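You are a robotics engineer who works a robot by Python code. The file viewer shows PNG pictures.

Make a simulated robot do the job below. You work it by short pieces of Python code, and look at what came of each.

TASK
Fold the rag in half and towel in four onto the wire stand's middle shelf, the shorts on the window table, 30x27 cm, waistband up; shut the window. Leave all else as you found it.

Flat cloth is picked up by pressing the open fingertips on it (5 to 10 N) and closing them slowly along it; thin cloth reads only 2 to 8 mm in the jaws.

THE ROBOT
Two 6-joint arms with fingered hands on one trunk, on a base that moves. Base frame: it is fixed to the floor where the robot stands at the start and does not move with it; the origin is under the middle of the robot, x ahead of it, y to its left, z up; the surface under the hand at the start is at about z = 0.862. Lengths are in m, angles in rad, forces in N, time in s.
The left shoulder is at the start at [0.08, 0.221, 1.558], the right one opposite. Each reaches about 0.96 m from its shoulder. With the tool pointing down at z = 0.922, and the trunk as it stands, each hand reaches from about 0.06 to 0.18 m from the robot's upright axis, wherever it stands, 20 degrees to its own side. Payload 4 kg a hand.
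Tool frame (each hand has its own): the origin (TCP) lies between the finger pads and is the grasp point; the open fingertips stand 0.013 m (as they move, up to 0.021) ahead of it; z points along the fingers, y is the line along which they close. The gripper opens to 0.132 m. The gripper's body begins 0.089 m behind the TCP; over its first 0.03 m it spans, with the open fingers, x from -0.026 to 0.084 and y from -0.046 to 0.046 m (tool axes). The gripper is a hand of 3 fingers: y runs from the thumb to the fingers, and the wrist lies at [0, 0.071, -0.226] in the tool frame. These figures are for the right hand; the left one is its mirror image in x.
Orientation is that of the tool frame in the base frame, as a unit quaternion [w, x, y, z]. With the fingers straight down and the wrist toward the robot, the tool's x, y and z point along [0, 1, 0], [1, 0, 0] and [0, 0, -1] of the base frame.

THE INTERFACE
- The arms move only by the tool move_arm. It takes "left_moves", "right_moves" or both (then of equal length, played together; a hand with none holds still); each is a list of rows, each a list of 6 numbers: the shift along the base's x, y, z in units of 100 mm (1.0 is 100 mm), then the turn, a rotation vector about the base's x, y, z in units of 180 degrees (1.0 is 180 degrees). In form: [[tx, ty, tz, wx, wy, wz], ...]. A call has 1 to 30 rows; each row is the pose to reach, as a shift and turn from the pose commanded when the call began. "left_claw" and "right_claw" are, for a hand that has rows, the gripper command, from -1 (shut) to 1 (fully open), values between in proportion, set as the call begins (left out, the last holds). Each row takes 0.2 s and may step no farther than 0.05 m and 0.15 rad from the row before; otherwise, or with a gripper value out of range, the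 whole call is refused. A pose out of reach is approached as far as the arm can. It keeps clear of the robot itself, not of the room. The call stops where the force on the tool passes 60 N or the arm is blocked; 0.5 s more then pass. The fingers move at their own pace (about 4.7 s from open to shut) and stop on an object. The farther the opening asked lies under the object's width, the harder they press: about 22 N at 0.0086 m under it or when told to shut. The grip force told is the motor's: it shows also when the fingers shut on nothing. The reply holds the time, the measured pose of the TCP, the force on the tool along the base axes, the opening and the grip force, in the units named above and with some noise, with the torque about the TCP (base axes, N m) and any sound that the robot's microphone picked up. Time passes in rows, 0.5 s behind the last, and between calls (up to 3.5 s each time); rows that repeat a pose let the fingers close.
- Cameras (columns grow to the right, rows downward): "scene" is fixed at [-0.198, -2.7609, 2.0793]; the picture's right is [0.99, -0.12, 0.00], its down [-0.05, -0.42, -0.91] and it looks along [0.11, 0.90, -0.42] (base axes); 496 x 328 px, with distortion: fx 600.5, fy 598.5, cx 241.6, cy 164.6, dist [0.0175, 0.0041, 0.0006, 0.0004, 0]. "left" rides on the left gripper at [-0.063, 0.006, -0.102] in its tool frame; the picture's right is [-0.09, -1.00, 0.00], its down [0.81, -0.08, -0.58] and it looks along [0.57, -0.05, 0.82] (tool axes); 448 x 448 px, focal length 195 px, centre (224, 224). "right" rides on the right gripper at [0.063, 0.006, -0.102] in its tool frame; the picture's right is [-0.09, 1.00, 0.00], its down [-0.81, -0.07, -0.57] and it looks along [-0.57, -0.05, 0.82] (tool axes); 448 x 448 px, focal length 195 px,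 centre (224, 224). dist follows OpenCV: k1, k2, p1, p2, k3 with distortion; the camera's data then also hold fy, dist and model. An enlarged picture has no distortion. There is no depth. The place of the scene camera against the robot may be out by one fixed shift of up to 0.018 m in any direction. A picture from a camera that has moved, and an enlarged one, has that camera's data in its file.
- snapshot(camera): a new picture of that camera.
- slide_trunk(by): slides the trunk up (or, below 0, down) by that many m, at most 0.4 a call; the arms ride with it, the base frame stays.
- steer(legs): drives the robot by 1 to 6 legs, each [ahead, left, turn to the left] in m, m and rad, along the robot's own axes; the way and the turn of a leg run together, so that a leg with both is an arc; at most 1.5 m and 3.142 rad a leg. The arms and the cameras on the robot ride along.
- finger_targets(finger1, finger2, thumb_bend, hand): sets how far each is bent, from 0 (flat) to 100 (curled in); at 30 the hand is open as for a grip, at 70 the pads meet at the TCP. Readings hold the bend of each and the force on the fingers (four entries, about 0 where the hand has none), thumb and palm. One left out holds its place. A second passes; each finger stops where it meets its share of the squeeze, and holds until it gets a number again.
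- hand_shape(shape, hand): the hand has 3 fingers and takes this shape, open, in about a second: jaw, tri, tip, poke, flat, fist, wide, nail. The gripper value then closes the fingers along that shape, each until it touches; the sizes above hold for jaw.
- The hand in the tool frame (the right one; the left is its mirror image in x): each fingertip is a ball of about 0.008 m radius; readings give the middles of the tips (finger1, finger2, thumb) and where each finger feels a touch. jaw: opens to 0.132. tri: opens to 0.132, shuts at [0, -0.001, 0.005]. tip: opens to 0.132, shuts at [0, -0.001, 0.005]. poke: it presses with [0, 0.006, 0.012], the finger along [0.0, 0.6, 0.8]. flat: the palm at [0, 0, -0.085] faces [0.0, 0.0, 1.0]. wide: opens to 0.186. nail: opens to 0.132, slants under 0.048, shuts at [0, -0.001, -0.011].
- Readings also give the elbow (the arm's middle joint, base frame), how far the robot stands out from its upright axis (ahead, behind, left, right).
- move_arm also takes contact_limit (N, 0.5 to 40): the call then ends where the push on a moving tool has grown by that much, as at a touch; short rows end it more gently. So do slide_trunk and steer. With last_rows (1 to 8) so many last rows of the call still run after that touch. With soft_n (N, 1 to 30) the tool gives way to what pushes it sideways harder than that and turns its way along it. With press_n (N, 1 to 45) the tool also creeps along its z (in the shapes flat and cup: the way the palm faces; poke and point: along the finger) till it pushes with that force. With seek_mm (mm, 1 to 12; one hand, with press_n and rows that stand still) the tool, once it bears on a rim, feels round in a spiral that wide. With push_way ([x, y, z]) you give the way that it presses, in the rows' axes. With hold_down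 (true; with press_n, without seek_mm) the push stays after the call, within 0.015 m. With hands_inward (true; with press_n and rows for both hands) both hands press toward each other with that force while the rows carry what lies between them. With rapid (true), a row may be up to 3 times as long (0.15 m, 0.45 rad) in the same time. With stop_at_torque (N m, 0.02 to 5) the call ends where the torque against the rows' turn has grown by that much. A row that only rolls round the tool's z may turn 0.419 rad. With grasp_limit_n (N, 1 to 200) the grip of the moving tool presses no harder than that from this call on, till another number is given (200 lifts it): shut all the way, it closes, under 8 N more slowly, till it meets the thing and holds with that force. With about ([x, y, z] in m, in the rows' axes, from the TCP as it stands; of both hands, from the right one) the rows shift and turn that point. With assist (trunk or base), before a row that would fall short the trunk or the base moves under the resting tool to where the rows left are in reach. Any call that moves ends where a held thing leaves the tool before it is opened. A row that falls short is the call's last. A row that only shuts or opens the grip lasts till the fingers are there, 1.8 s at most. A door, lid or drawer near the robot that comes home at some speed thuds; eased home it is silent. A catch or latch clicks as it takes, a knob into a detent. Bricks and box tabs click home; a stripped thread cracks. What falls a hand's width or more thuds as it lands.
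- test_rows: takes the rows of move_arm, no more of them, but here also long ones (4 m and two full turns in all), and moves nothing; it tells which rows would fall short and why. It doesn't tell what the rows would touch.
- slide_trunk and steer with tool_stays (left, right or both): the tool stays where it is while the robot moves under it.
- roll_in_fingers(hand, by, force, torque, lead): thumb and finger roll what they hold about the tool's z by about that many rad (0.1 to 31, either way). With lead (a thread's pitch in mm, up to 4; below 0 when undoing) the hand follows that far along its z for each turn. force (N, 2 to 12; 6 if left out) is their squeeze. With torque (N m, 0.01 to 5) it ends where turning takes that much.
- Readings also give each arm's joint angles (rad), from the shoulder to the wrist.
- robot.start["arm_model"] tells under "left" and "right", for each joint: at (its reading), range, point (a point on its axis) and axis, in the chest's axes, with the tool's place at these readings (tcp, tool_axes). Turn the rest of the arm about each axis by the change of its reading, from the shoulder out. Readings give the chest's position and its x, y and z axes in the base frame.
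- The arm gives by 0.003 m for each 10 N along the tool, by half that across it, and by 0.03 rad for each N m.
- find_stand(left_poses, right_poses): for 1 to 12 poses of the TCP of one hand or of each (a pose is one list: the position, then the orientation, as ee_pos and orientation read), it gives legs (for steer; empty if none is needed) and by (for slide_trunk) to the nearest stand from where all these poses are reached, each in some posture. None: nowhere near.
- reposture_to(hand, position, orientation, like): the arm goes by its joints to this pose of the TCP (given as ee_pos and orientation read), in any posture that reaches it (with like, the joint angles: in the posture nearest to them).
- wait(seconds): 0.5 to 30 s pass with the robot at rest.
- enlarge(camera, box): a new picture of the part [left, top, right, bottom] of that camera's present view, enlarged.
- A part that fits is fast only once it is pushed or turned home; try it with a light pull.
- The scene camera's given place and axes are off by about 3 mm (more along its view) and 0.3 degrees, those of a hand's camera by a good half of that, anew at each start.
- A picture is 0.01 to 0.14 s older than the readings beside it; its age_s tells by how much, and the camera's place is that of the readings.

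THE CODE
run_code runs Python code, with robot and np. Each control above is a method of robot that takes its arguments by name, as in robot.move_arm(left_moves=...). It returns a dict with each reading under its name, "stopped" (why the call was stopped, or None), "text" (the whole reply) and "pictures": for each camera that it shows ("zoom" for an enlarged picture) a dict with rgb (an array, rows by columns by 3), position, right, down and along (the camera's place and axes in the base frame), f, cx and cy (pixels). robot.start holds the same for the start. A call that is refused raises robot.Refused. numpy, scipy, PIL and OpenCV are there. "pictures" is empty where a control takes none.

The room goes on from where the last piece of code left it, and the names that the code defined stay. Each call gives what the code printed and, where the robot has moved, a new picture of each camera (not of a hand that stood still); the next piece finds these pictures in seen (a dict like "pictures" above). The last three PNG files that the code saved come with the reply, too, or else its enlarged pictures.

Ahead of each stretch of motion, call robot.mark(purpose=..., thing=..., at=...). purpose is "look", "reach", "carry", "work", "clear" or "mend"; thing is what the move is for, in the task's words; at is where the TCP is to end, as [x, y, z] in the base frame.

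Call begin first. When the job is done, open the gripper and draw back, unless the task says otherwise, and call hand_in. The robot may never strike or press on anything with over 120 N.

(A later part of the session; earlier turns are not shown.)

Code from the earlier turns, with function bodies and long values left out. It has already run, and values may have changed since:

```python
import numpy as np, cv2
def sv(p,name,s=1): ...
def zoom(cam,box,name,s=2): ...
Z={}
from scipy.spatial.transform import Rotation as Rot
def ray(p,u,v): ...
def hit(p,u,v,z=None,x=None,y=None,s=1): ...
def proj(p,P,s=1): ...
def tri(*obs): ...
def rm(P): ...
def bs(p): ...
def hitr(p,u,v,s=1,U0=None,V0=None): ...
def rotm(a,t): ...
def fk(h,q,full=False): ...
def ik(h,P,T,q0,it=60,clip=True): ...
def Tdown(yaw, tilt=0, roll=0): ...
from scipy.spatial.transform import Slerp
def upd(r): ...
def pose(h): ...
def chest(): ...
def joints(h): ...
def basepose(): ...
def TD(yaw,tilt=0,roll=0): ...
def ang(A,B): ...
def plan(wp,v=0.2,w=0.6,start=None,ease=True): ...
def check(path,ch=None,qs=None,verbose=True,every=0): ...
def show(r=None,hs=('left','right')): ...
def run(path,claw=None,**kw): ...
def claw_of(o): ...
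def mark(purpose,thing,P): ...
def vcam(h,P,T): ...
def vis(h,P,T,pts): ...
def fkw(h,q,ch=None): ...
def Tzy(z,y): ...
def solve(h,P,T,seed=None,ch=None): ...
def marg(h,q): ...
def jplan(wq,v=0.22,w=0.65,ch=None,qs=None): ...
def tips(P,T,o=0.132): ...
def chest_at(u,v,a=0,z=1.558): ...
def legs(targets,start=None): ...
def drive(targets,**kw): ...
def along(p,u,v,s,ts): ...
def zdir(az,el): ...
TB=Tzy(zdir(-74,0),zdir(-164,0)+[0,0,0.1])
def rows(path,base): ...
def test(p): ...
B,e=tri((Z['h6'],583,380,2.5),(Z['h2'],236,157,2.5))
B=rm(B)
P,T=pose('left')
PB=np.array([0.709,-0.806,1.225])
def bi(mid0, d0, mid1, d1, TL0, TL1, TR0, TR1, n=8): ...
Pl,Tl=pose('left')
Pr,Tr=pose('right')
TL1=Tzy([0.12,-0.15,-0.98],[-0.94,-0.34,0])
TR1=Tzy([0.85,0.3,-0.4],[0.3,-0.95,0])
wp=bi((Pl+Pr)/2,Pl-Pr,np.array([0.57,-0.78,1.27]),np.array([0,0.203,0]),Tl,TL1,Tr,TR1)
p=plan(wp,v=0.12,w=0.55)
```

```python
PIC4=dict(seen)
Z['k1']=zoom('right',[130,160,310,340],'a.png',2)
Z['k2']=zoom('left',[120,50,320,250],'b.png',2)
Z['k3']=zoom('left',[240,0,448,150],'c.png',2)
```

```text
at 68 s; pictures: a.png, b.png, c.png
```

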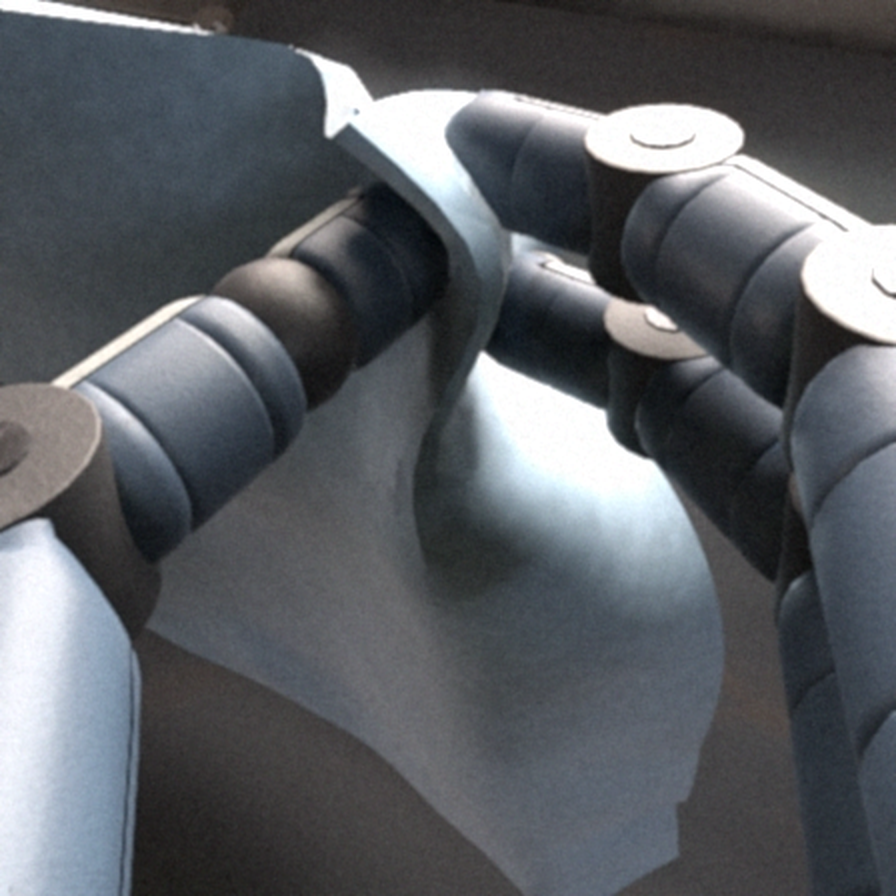

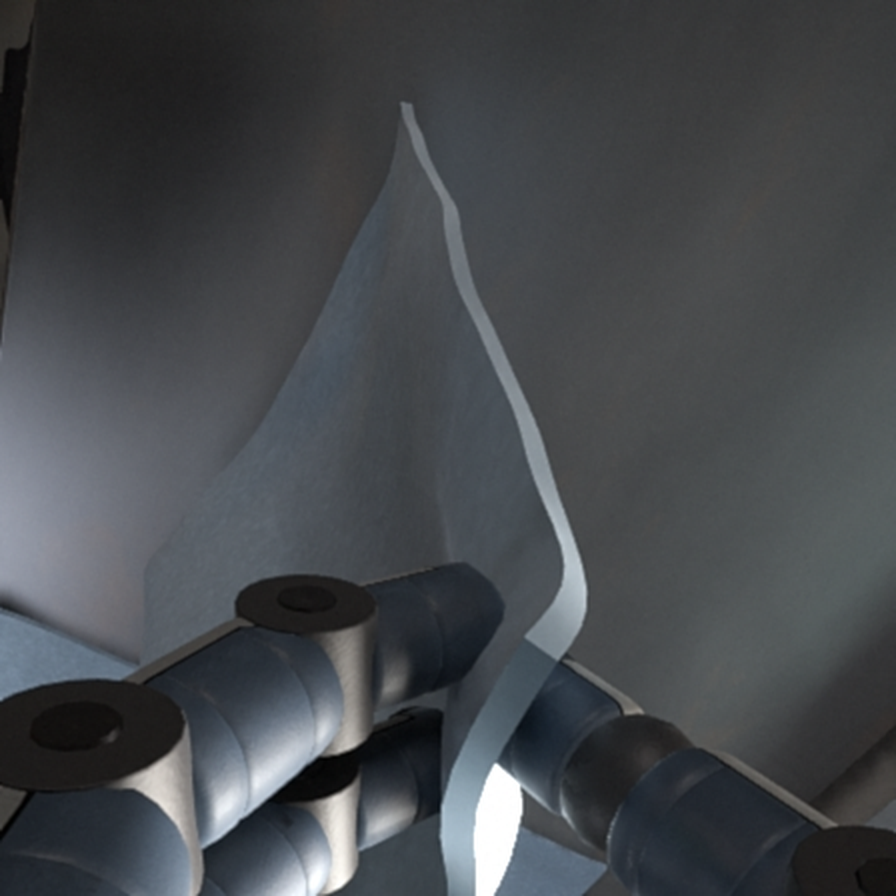

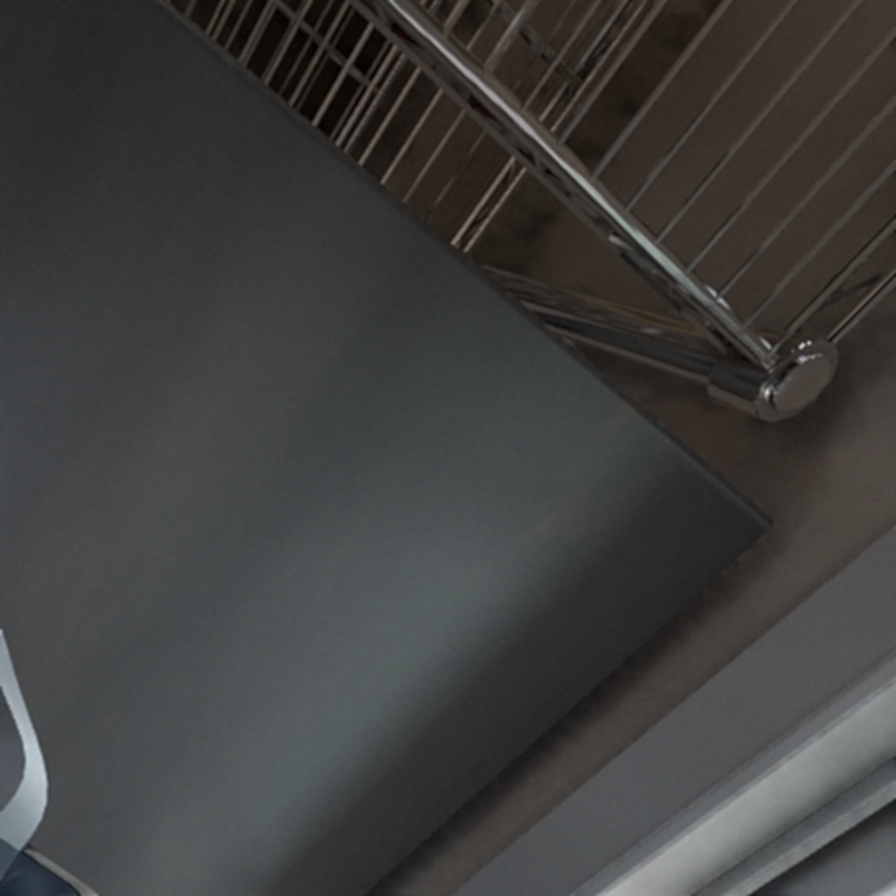

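```python
A_,e=tri((Z['h5'],357,676,2.5),(Z['k1'],679,856,2));print('A',rm(A_),e)
print('fold',rm(tri((Z['h5'],288,638,2.5),(PIC4['right'],252,330,1))[0]))
for P in along(Z['k2'],406,102,2,np.arange(0.36,0.48,0.01)): print('D',P,proj(Z['k1'],bs(P),2),proj(Z['h5'],bs(P),2.5))
print('post',rm(hit(Z['k3'],800,380,z=0.869,s=2)),'table corner',rm(hit(Z['k3'],770,520,z=0.90,s=2)))
```

```text
A [ 0.509 -0.615  0.971] [0.0109, 0.0109]
fold [ 0.484 -0.591  0.983]
D [ 0.533 -0.329  1.004] [[-18.271 572.838]] [[416.718 435.895]]
D [ 0.533 -0.33   0.994] [[ -2.356 579.52 ]] [[416.575 450.131]]
D [ 0.534 -0.331  0.984] [[ 12.904 585.928]] [[416.432 464.333]]
D [ 0.534 -0.332  0.974] [[ 27.548 592.077]] [[416.289 478.503]]
D [ 0.535 -0.334  0.964] [[ 41.613 597.982]] [[416.146 492.641]]
D [ 0.535 -0.335  0.954] [[ 55.132 603.659]] [[416.004 506.745]]
D [ 0.535 -0.336  0.944] [[ 68.138 609.12 ]] [[415.862 520.817]]
D [ 0.536 -0.338  0.934] [[ 80.657 614.376]] [[415.721 534.857]]
D [ 0.536 -0.339  0.924] [[ 92.718 619.441]] [[415.58  548.865]]
D [ 0.537 -0.34   0.915] [[104.344 624.322]] [[415.439 562.84 ]]
D [ 0.537 -0.341  0.905] [[115.56  629.032]] [[415.298 576.784]]
D [ 0.538 -0.343  0.895] [[126.385 633.577]] [[415.158 590.695]]
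post [ 0.972 -0.166  0.869] table corner [ 0.998 -0.215  0.9  ]
at 68 s; pictures: none, as the robot has not moved
```

```python
Z['h5']=zoom('scene',[290,90,420,215],'a.png',2.5)
Z['k1']=zoom('right',[140,200,310,370],'b.png',2)
Z['k2']=zoom('left',[120,50,320,250],'c.png',2)
```

```text
at 68 s; pictures: a.png, b.png, c.png
```

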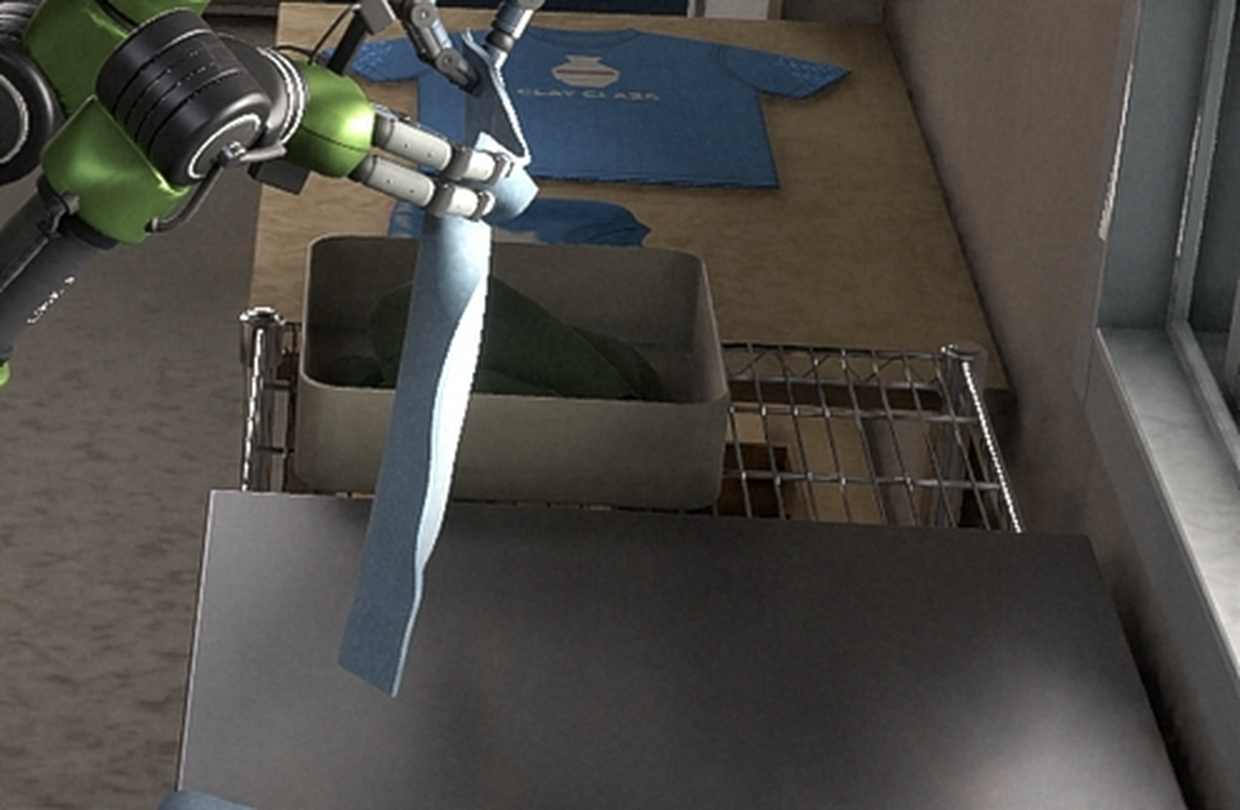

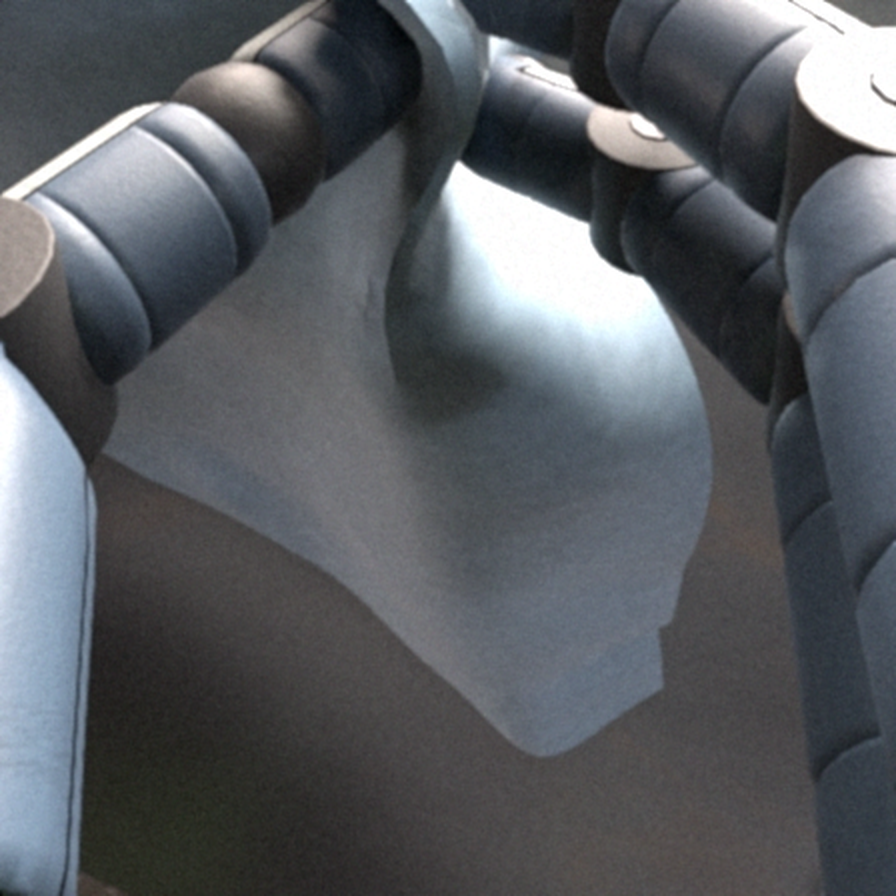

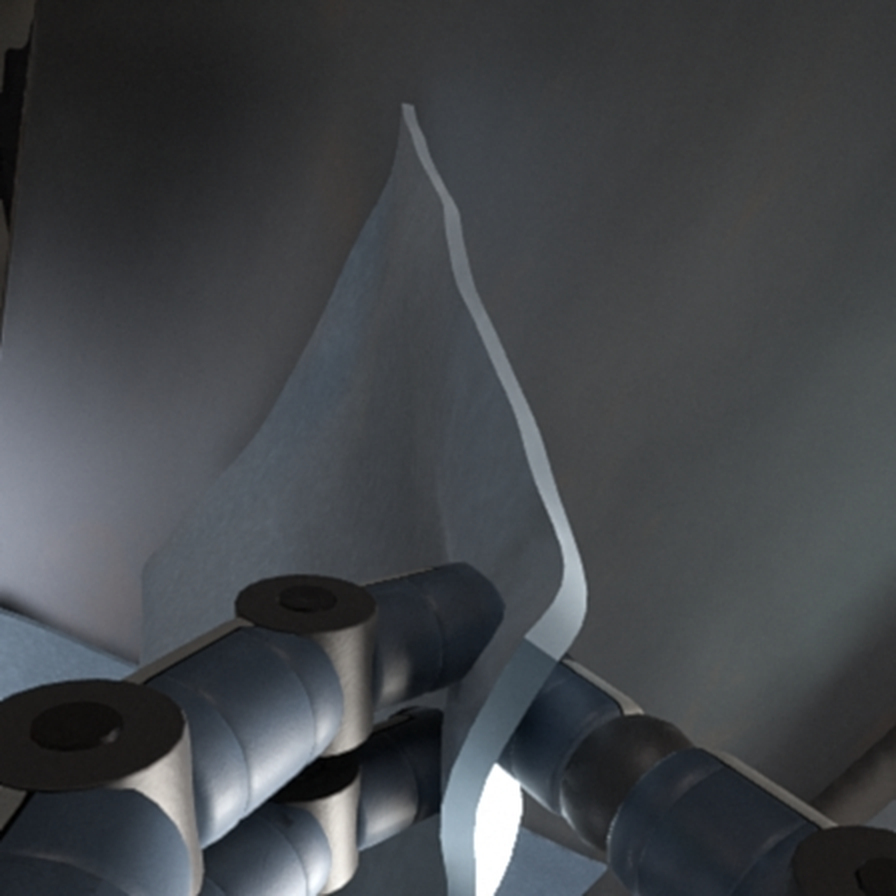

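```python
A_,e=tri((Z['h5'],395,695,2.5),(Z['k1'],662,688,2));print('A',rm(A_),e)
F_,e=tri((Z['h5'],339,662,2.5),(Z['k1'],540,757,2));print('F',rm(F_),e)
for P in along(Z['k2'],407,104,2,np.arange(0.38,0.45,0.01)): print('D',P,proj(Z['k1'],bs(P),2),proj(Z['h5'],bs(P),2.5))
# bottom edge points matched between left and right views
curR=np.array([(105,455),(200,503),(330,573),(420,655),(540,757)])
cr=np.vstack([np.linspace(a,b,15) for a,b in zip(curR,curR[1:])])
for uv in [(390,180),(320,315),(250,445),(145,565)]:
    best=min(((tri((Z['k2'],*uv,2),(Z['k1'],*c,2))) for c in cr),key=lambda a:a[1][0]);print(uv,rm(best[0]),best[1])
```

```text
A [ 0.522 -0.614  0.958] [0.0004, 0.0004]
F [ 0.488 -0.579  0.96 ] [0.0014, 0.0014]
D [ 0.534 -0.332  0.984] [[-37.748 408.336]] [[417.223 464.493]]
D [ 0.535 -0.333  0.974] [[-22.24  414.839]] [[417.1   478.669]]
D [ 0.535 -0.334  0.964] [[ -7.345 421.084]] [[416.977 492.812]]
D [ 0.536 -0.335  0.954] [[  6.972 427.087]] [[416.855 506.923]]
D [ 0.536 -0.337  0.944] [[ 20.745 432.862]] [[416.732 521.002]]
D [ 0.536 -0.338  0.934] [[ 34.003 438.421]] [[416.611 535.048]]
D [ 0.537 -0.339  0.925] [[ 46.775 443.777]] [[416.489 549.063]]
D [ 0.537 -0.34   0.915] [[ 59.088 448.939]] [[416.368 563.045]]
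(390, 180) [ 0.541 -0.366  0.922] [0.0002, 0.0002]
(320, 315) [ 0.532 -0.429  0.919] [0.0001, 0.0001]
(250, 445) [ 0.52  -0.494  0.939] [0.0001, 0.0001]
(145, 565) [ 0.489 -0.579  0.944] [0.0004, 0.0004]
at 68 s; pictures: none, as the robot has not moved
```

```python
Pl,Tl=pose('left');Pr,Tr=pose('right')
vl,vr=-0.353,-0.551
TLm=Tzy([0.2,-0.05,-0.98],[-0.93,-0.36,0])
wp={'left':[],'right':[]}
for u,z in [(0.585,1.255),(0.565,1.215),(0.50,1.165),(0.43,1.115),(0.365,1.075)]:
    wp['left'].append(([u,vl,z],TLm));wp['right'].append(([u+0.008,vr,z-0.004],Tr))
p=plan(wp,v=0.10);check(p)
if test(p):
    mark('work','rag',[0.365,-0.45,1.075])
    r=run(p);show()
    Z['h5']=zoom('scene',[265,130,385,225],'a.png',2.5)
```

```text
left 18 rows worst 0.0001 margin 0.23 jump 0.07 q [-0.414  0.047  2.284 -0.504 -1.582 -2.511] elbow [ 0.005 -0.258  1.076] wrist [ 0.256 -0.368  1.284]
right 18 rows worst 0.0001 margin 0.32 jump 0.07 q [ 0.046 -0.328  2.243  1.121 -1.293  0.765] elbow [-0.131 -0.674  1.082] wrist [ 0.204 -0.689  1.162]
every row is in reach
t 71.7 stopped None base [-0.123 -0.459  0.   ] chest z 1.4485
left [ 0.365 -0.355  1.076] z [ 0.202 -0.051 -0.978] y [-0.913 -0.371 -0.169] F [-0.107 -2.085 -0.5  ] open 0.0 grip 22.7 ff [0.1, 0.0, 0.0, 0.1, 0.1, 0.0] q [-0.417  0.042  2.295 -0.504 -1.583 -2.512]
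right [ 0.373 -0.553  1.072] z [ 0.858  0.317 -0.405] y [ 0.339 -0.94  -0.017] F [2.968 1.756 1.1  ] open 0.0 grip 22.5 ff [0.0, 0.0, 0.0, 0.0, 0.0, 0.1] q [ 0.047 -0.335  2.251  1.122 -1.293  0.766]
at 72 s; pictures: scene, right, left, a.png
```

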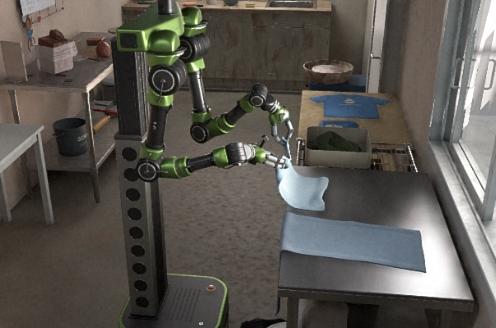

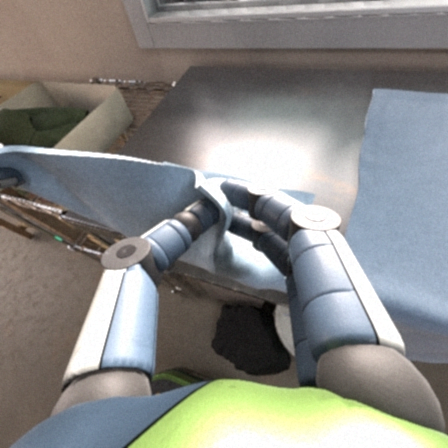

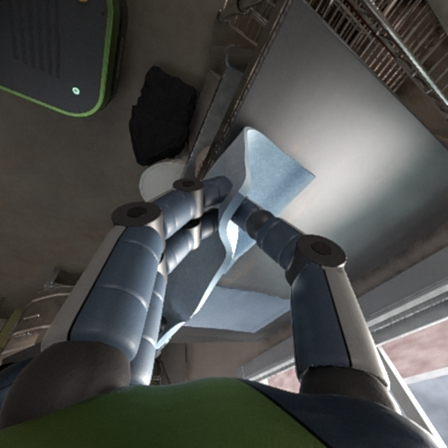

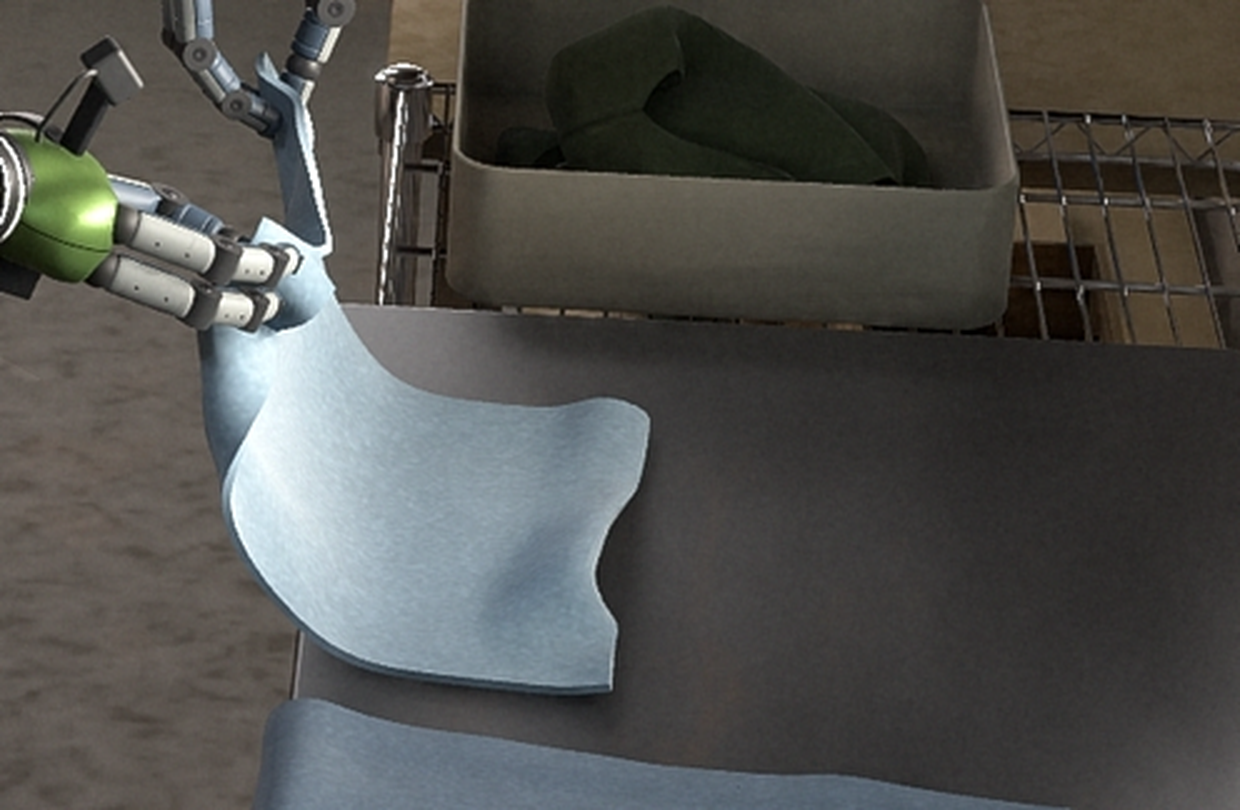

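```python
PIC5=dict(seen)
Z['m1']=zoom('scene',[290,168,360,215],'a.png',2.5)
Z['m2']=zoom('left',[220,110,340,260],'b.png',2)
Z['m3']=zoom('right',[170,150,330,310],'c.png',2)
```

```text
at 72 s; pictures: a.png, b.png, c.png
```

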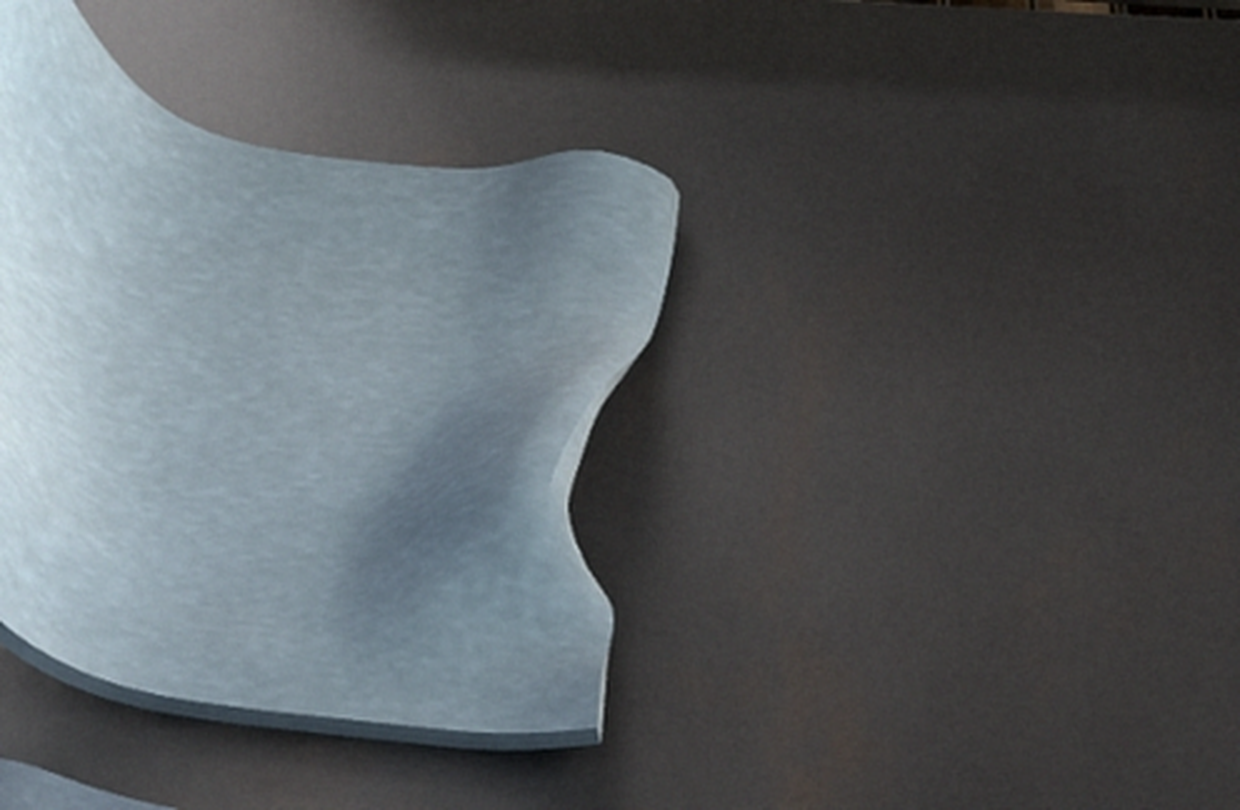

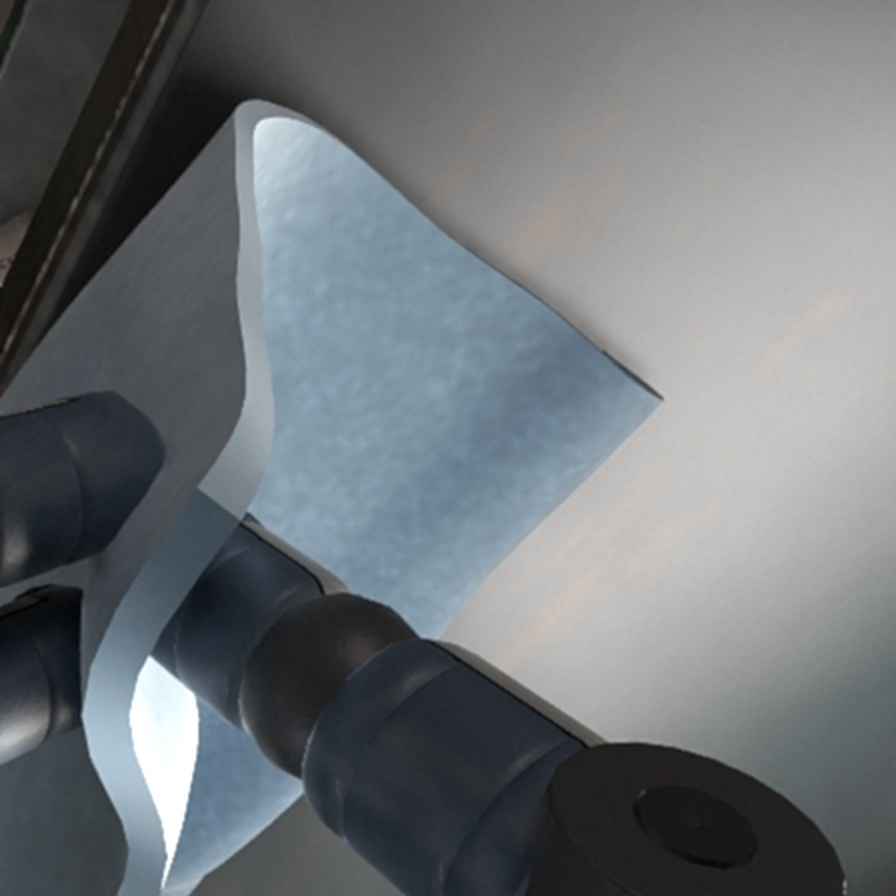

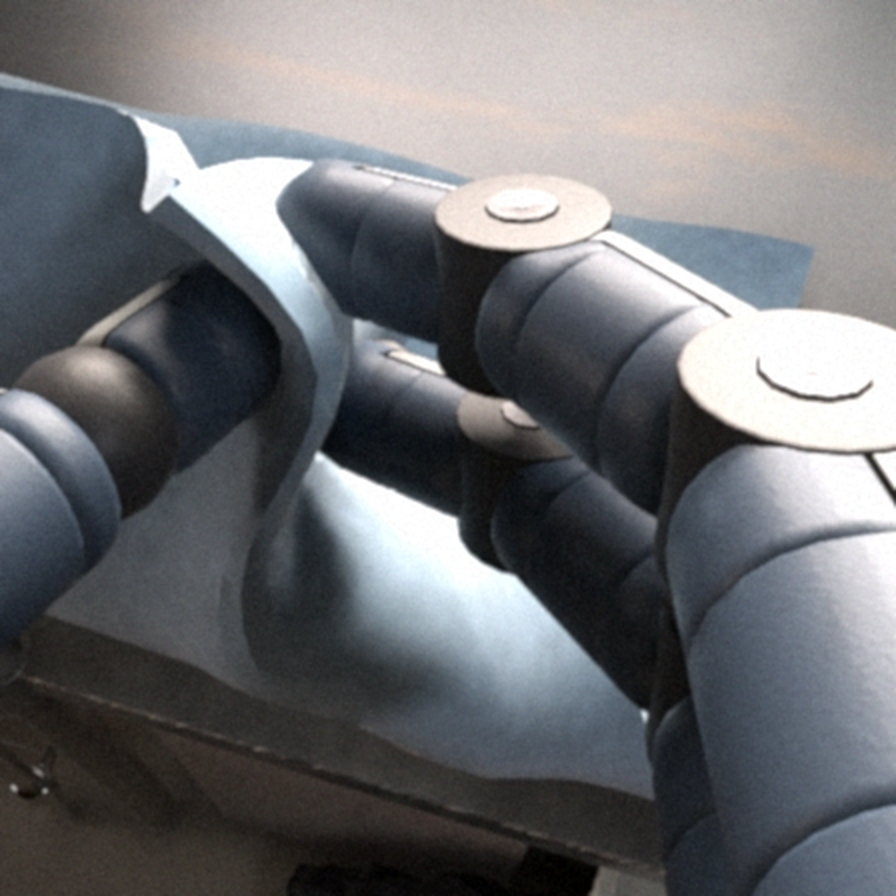

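```python
D,e=tri((Z['m1'],680,195,2.5),(Z['m2'],663,399,2));D=rm(D);print(D,e)
A_,e=tri((Z['m1'],598,729,2.5),(Z['m3'],811,246,2));A_=rm(A_);print(A_,e)
print(rm(hit(Z['m1'],600,742,z=0.9,s=2.5)),rm(hit(Z['m1'],200,722,z=0.9,s=2.5)),rm(hit(Z['m1'],400,165,z=0.905,s=2.5)))
vl,vr=-0.353,-0.551
TRe=TD(-90,12);TLe=Tzy([-0.25,0.0,-0.97],[-0.95,-0.3,0])
for T in (TLe,): print(solve('left',[0.51,vl,0.935],T))
print(solve('right',[0.52,vr,0.935],TRe))
```

```text
[ 0.561 -0.348  0.908] [0.0007, 0.0007]
[ 0.539 -0.637  0.913] [0.0006, 0.0006]
[ 0.539 -0.621  0.9  ] [ 0.447 -0.623  0.9  ] [ 0.489 -0.334  0.905]
(array([-0.245,  0.534,  1.216, -0.299, -1.397, -2.61 ]), np.float64(2.6002525577031338e-05))
(array([-0.109,  0.405,  1.38 ,  0.673, -1.509,  1.658]), np.float64(2.2437147134772473e-06))
at 72 s; pictures: none, as the robot has not moved
```

```python
wp={'left':[([0.295,vl,1.07],TLm)],'right':[([0.300,vr,1.07],Tr)]}
p=plan(wp,v=0.08);check(p)
if test(p):
    r=run(p);show()
    Z['m1']=zoom('scene',[255,140,355,220],'a.png',2.5)
    Z['m2']=zoom('left',[200,100,370,270],'b.png',2)
    Z['m3']=zoom('right',[150,110,330,290],'c.png',2)
```

```text
left 6 rows worst 0.0001 margin 0.12 jump 0.04 q [-0.509 -0.119  2.444 -0.567 -1.615 -2.448] elbow [-0.054 -0.234  1.072] wrist [ 0.186 -0.368  1.279]
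right 6 rows worst 0.0001 margin 0.19 jump 0.05 q [ 0.056 -0.541  2.375  1.146 -1.269  0.686] elbow [-0.209 -0.67   1.107] wrist [ 0.131 -0.689  1.161]
every row is in reach
t 73.6 stopped None base [-0.123 -0.459  0.   ] chest z 1.4485
left [ 0.294 -0.353  1.07 ] z [ 0.197 -0.052 -0.979] y [-0.911 -0.379 -0.163] F [-0.012 -2.474 -0.6  ] open 0.0 grip 21.6 ff [0.0, 0.0, 0.0, 0.0, 0.1, 0.1] q [-0.518 -0.126  2.456 -0.574 -1.623 -2.442]
right [ 0.3   -0.551  1.07 ] z [ 0.858  0.317 -0.405] y [ 0.339 -0.94  -0.017] F [2.871 1.732 1.2  ] open 0.0 grip 22.0 ff [0.1, 0.1, 0.0, 0.0, 0.0, 0.0] q [ 0.058 -0.555  2.382  1.152 -1.265  0.677]
at 74 s; pictures: scene, right, left, a.png, b.png, c.png
```

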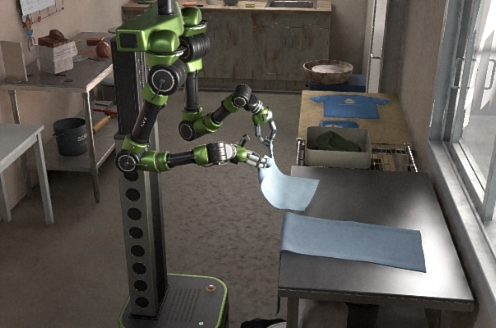

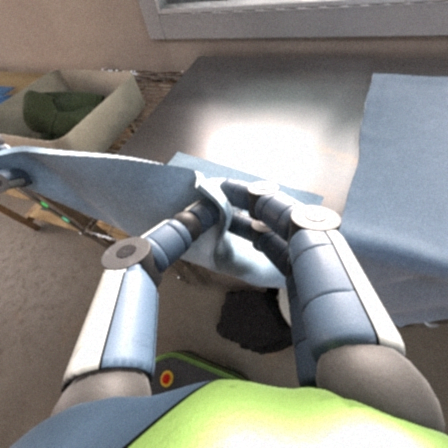

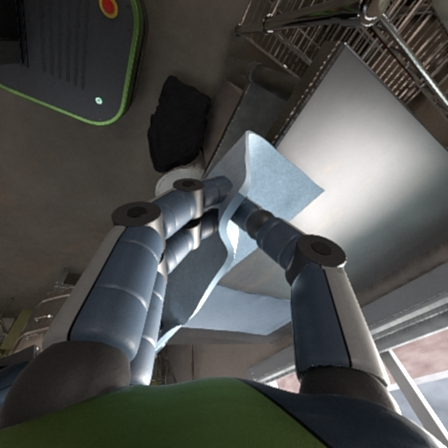

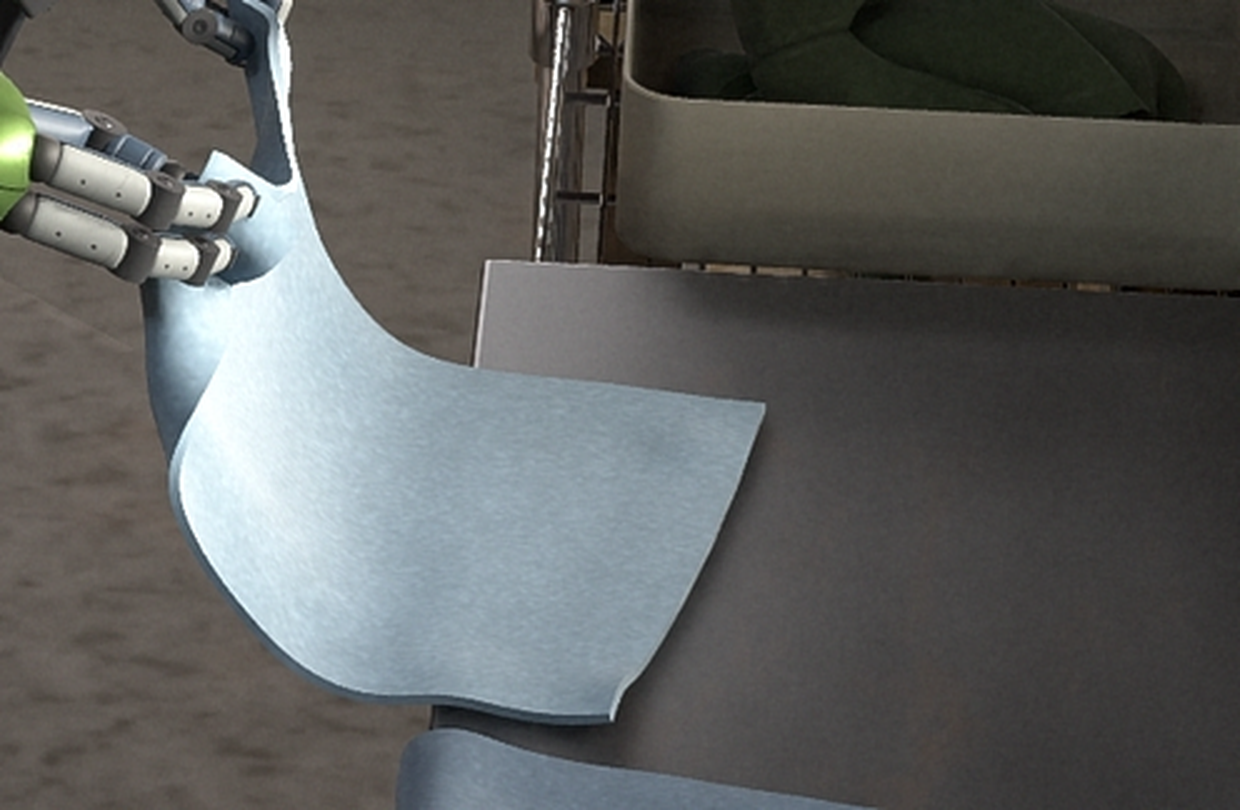

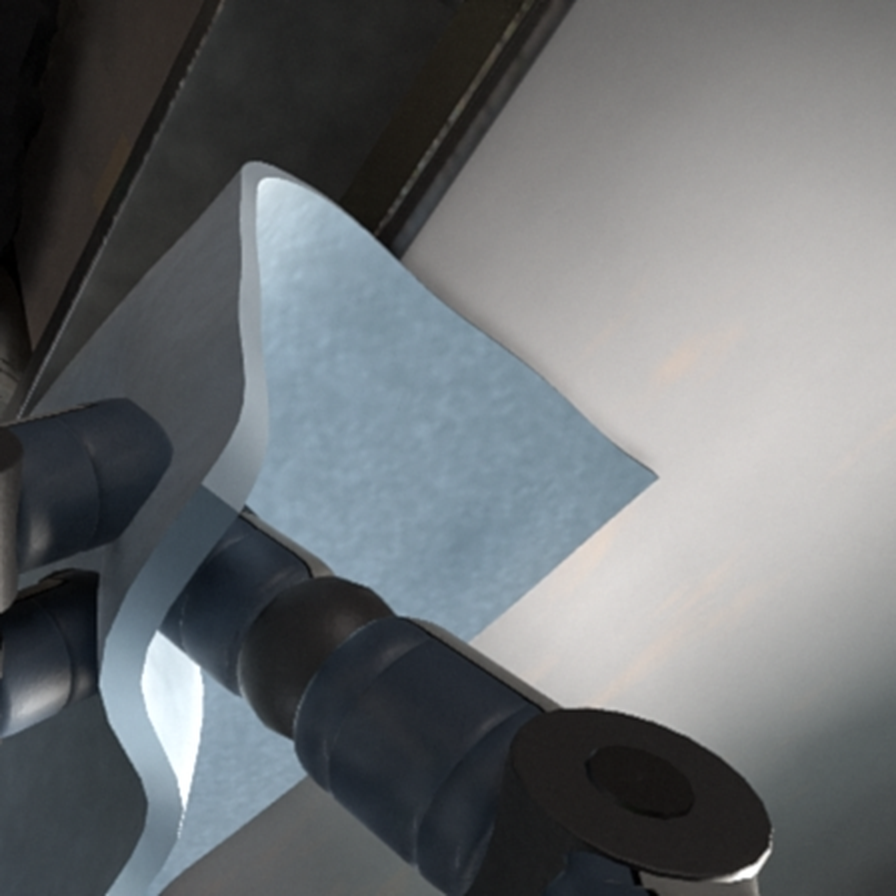

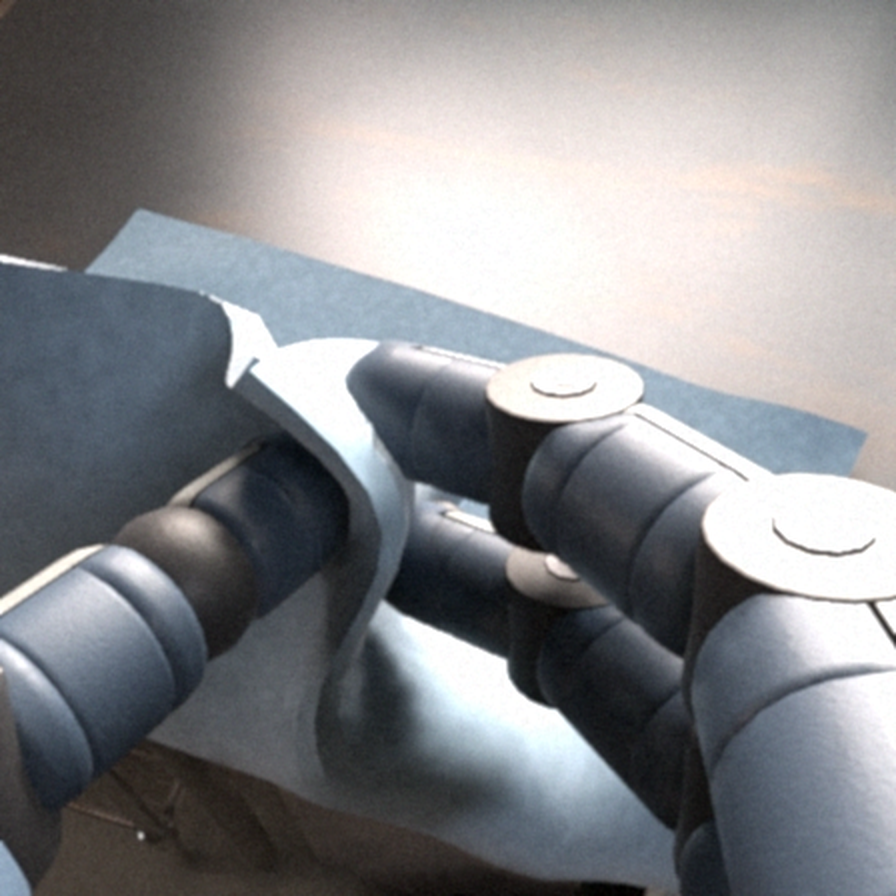

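```python
D,e=tri((Z['m1'],765,404,2.5),(Z['m2'],658,477,2),(Z['m3'],139,209,2));D=rm(D);print(D,e)
A_,e=tri((Z['m1'],612,714,2.5),(Z['m3'],868,434,2));A_=rm(A_);print(A_,e)
print(np.linalg.norm(D-A_),np.degrees(np.arctan2(D[0]-A_[0],D[1]-A_[1])))
```

```text
[ 0.522 -0.359  0.907] [0.0015, 0.0017, 0.0023]
[ 0.461 -0.649  0.913] [0.0002, 0.0002]
0.29614079993856496 11.718373126257704
at 74 s; pictures: none, as the robot has not moved
```

```python
TR2=Tzy([0.72,0.69,-0.03],[0.69,-0.72,0])
vl,vr=-0.335,-0.531
wp={'left':[],'right':[]}
sl=Slerp([0,1],Rot.from_matrix([Tr,TR2]))
for (u,z),k in zip([(0.41,1.165),(0.52,1.262),(0.565,1.258),(0.55,1.212),(0.485,1.162),(0.415,1.113),(0.345,1.072)],[0.4,0.9,1,1,1,1,1]):
    wp['left'].append(([u,vl,z],TLm));wp['right'].append(([u+0.008+0.012*k,vr,z-0.004],sl(k).as_matrix()))
p=plan(wp,v=0.11,w=0.4);check(p)
if test(p):
    mark('mend','rag',[0.35,-0.43,1.072])
    r=run(p);show()
    Z['m1']=zoom('scene',[255,140,355,220],'a.png',2.5)
    Z['m2']=zoom('left',[200,100,370,270],'b.png',2)
    Z['m3']=zoom('right',[150,90,400,340],'c.png',2)
```

```text
left 31 rows worst 0.0002 margin 0.13 jump 0.10 q [-0.377 -0.016  2.343 -0.478 -1.569 -2.532] elbow [-0.019 -0.249  1.073] wrist [ 0.236 -0.35   1.281]
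right 31 rows worst 0.0001 margin 0.20 jump 0.13 q [ 0.195 -0.202  1.884  1.557 -1.66   0.131] elbow [-0.086 -0.671  1.074] wrist [ 0.251 -0.738  1.075]
every row is in reach
t 82.5 stopped None base [-0.123 -0.459  0.   ] chest z 1.4485
left [ 0.346 -0.334  1.071] z [ 0.203 -0.048 -0.978] y [-0.91  -0.379 -0.17 ] F [-0.026 -0.315 -0.7  ] open 0.0 grip 22.7 ff [0.0, 0.0, 0.0, 0.0, 0.0, 0.0] q [-0.384 -0.03   2.358 -0.487 -1.567 -2.525]
right [ 0.366 -0.531  1.068] z [ 0.724  0.689 -0.027] y [ 0.69  -0.724  0.002] F [3.3   0.396 1.9  ] open 0.0 grip 22.1 ff [0.0, 0.0, 0.0, 0.0, 0.0, 0.1] q [ 0.197 -0.215  1.899  1.559 -1.66   0.124]
at 82 s; pictures: scene, right, left, a.png, b.png, c.png
```

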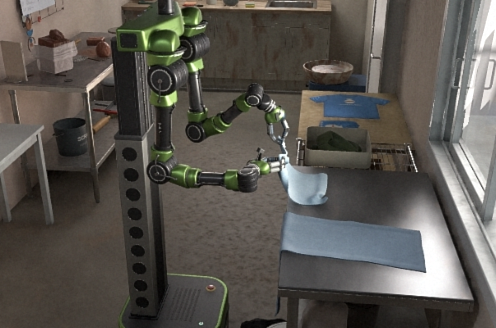

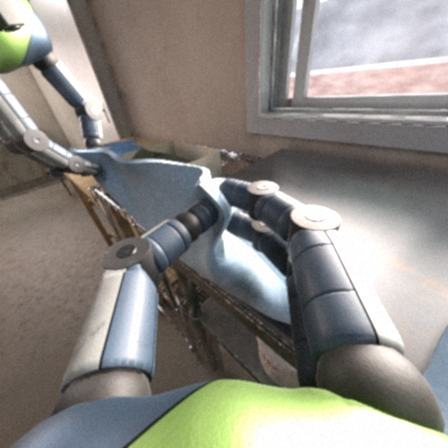

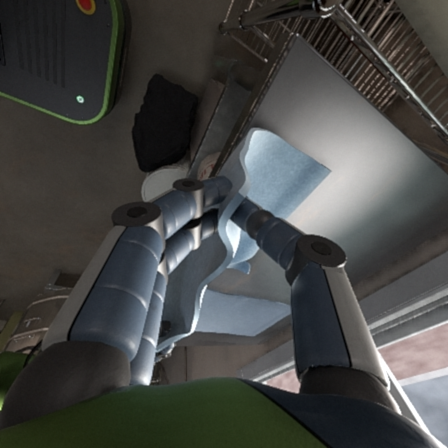

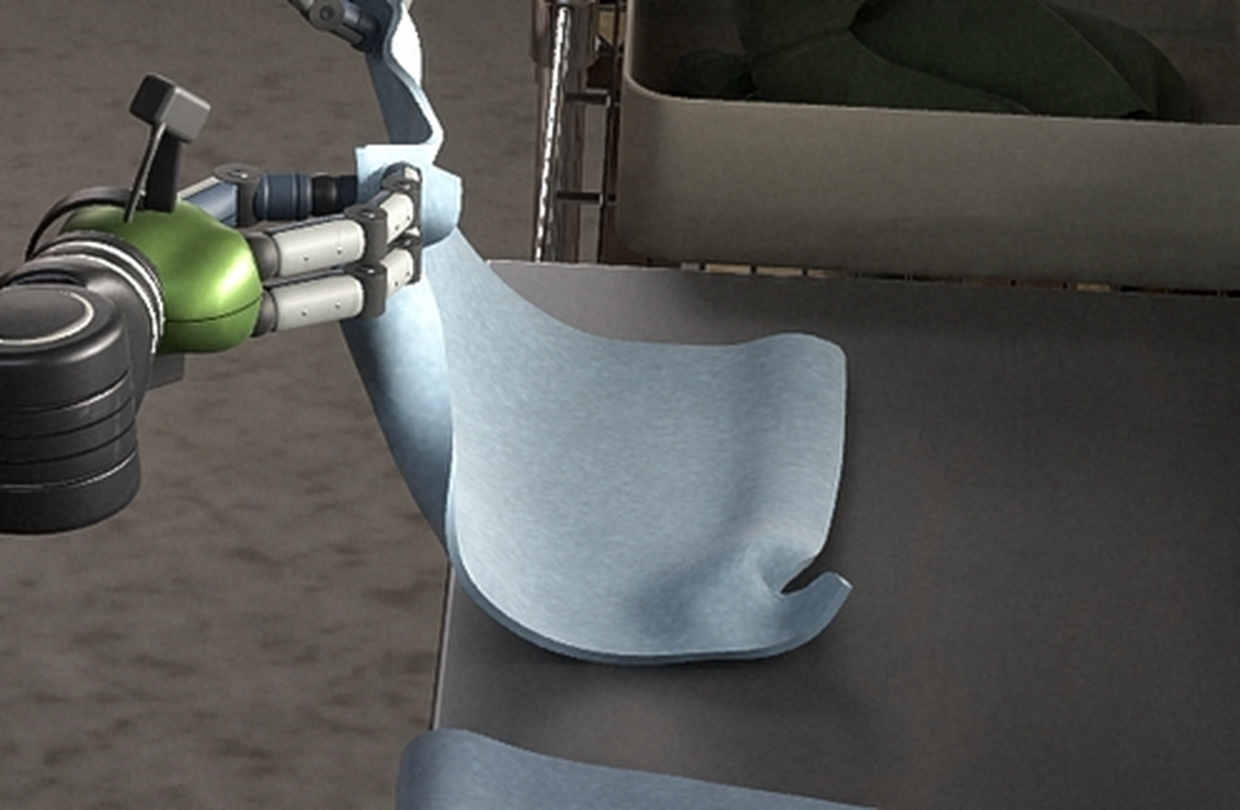

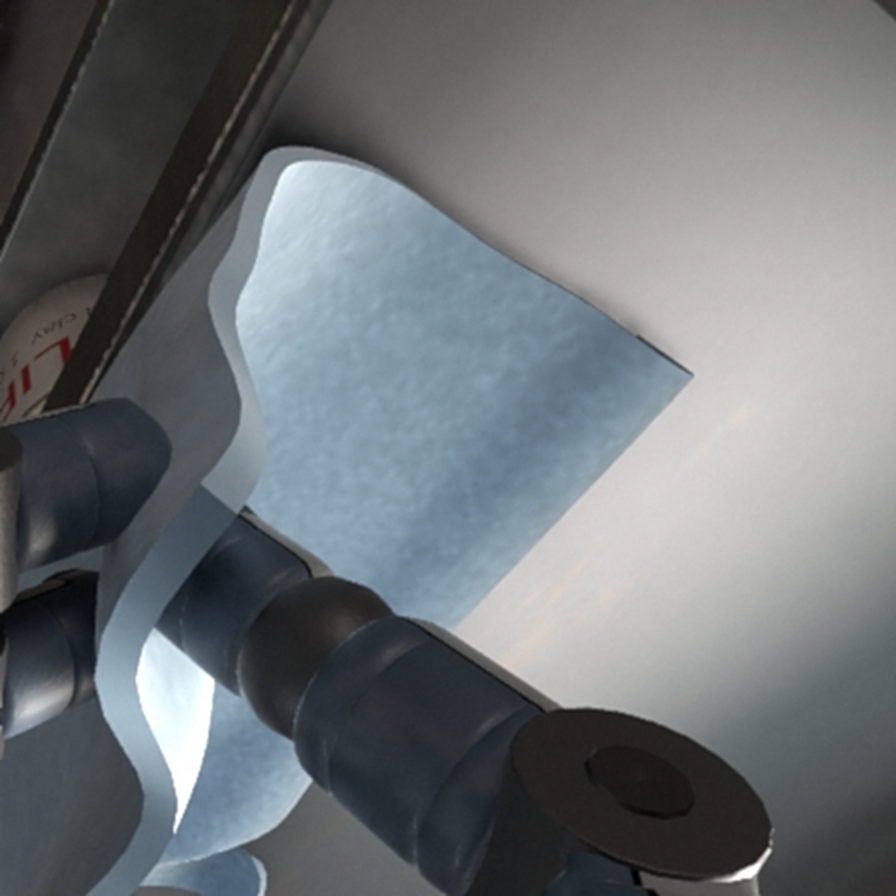

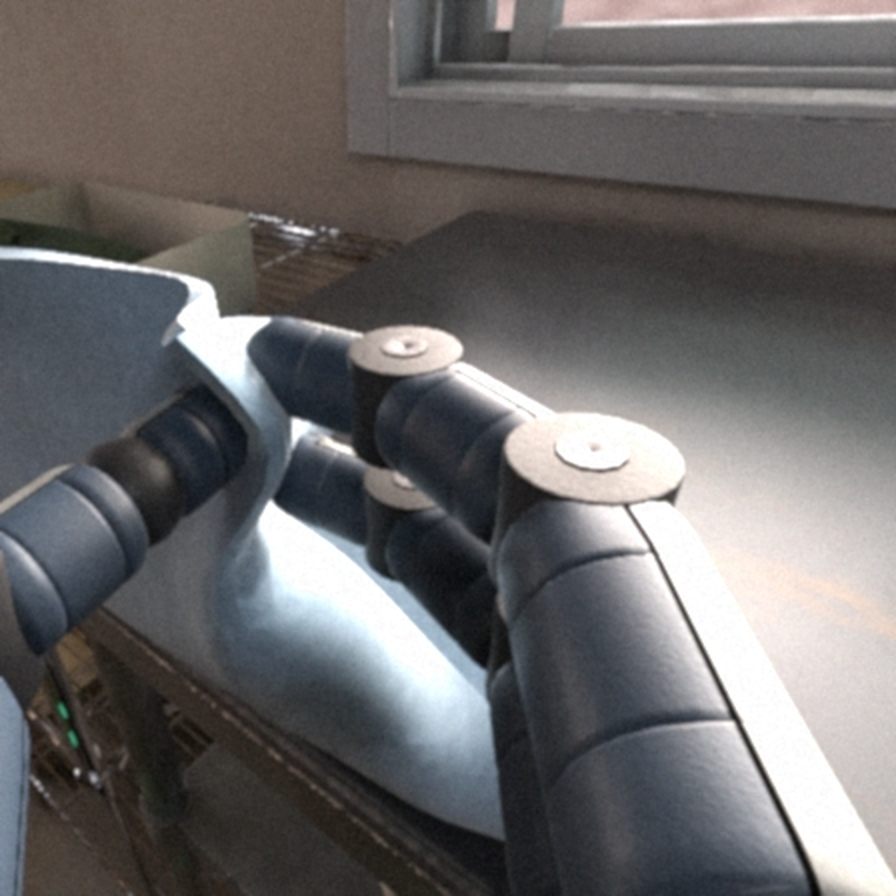

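```python
wp={'left':[([0.305,vl,1.07],TLm)],'right':[([0.336,vr+0.001,1.068],TR2)]}
p=plan(wp,v=0.07);check(p)
mark('work','rag',[0.32,-0.43,1.07])
r=run(p);show()
Z['m1']=zoom('scene',[255,140,355,220],'a.png',2.5)
Z['m2']=zoom('left',[200,100,400,300],'b.png',2)
```

```text
left 4 rows worst 0.0001 margin 0.12 jump 0.03 q [-0.433 -0.117  2.442 -0.516 -1.586 -2.495] elbow [-0.054 -0.235  1.072] wrist [ 0.196 -0.35   1.279]
right 4 rows worst 0.0001 margin 0.33 jump 0.03 q [ 0.212 -0.281  1.951  1.558 -1.677  0.119] elbow [-0.114 -0.665  1.078] wrist [ 0.222 -0.737  1.075]
t 83.8 stopped None base [-0.123 -0.459  0.   ] chest z 1.4485
left [ 0.305 -0.335  1.07 ] z [ 0.196 -0.05  -0.979] y [-0.914 -0.371 -0.164] F [ 0.073  0.121 -0.6  ] open 0.0 grip 21.9 ff [0.0, 0.1, 0.0, 0.1, 0.1, 0.1] q [-0.438 -0.126  2.454 -0.517 -1.59  -2.498]
right [ 0.336 -0.53   1.068] z [ 0.72   0.693 -0.028] y [ 0.694 -0.72   0.001] F [3.227 0.275 2.   ] open 0.0 grip 22.1 ff [0.0, 0.1, 0.0, 0.0, 0.1, 0.0] q [ 0.216 -0.29   1.96   1.56  -1.684  0.113]
at 84 s; pictures: scene, right, left, a.png, b.png
```

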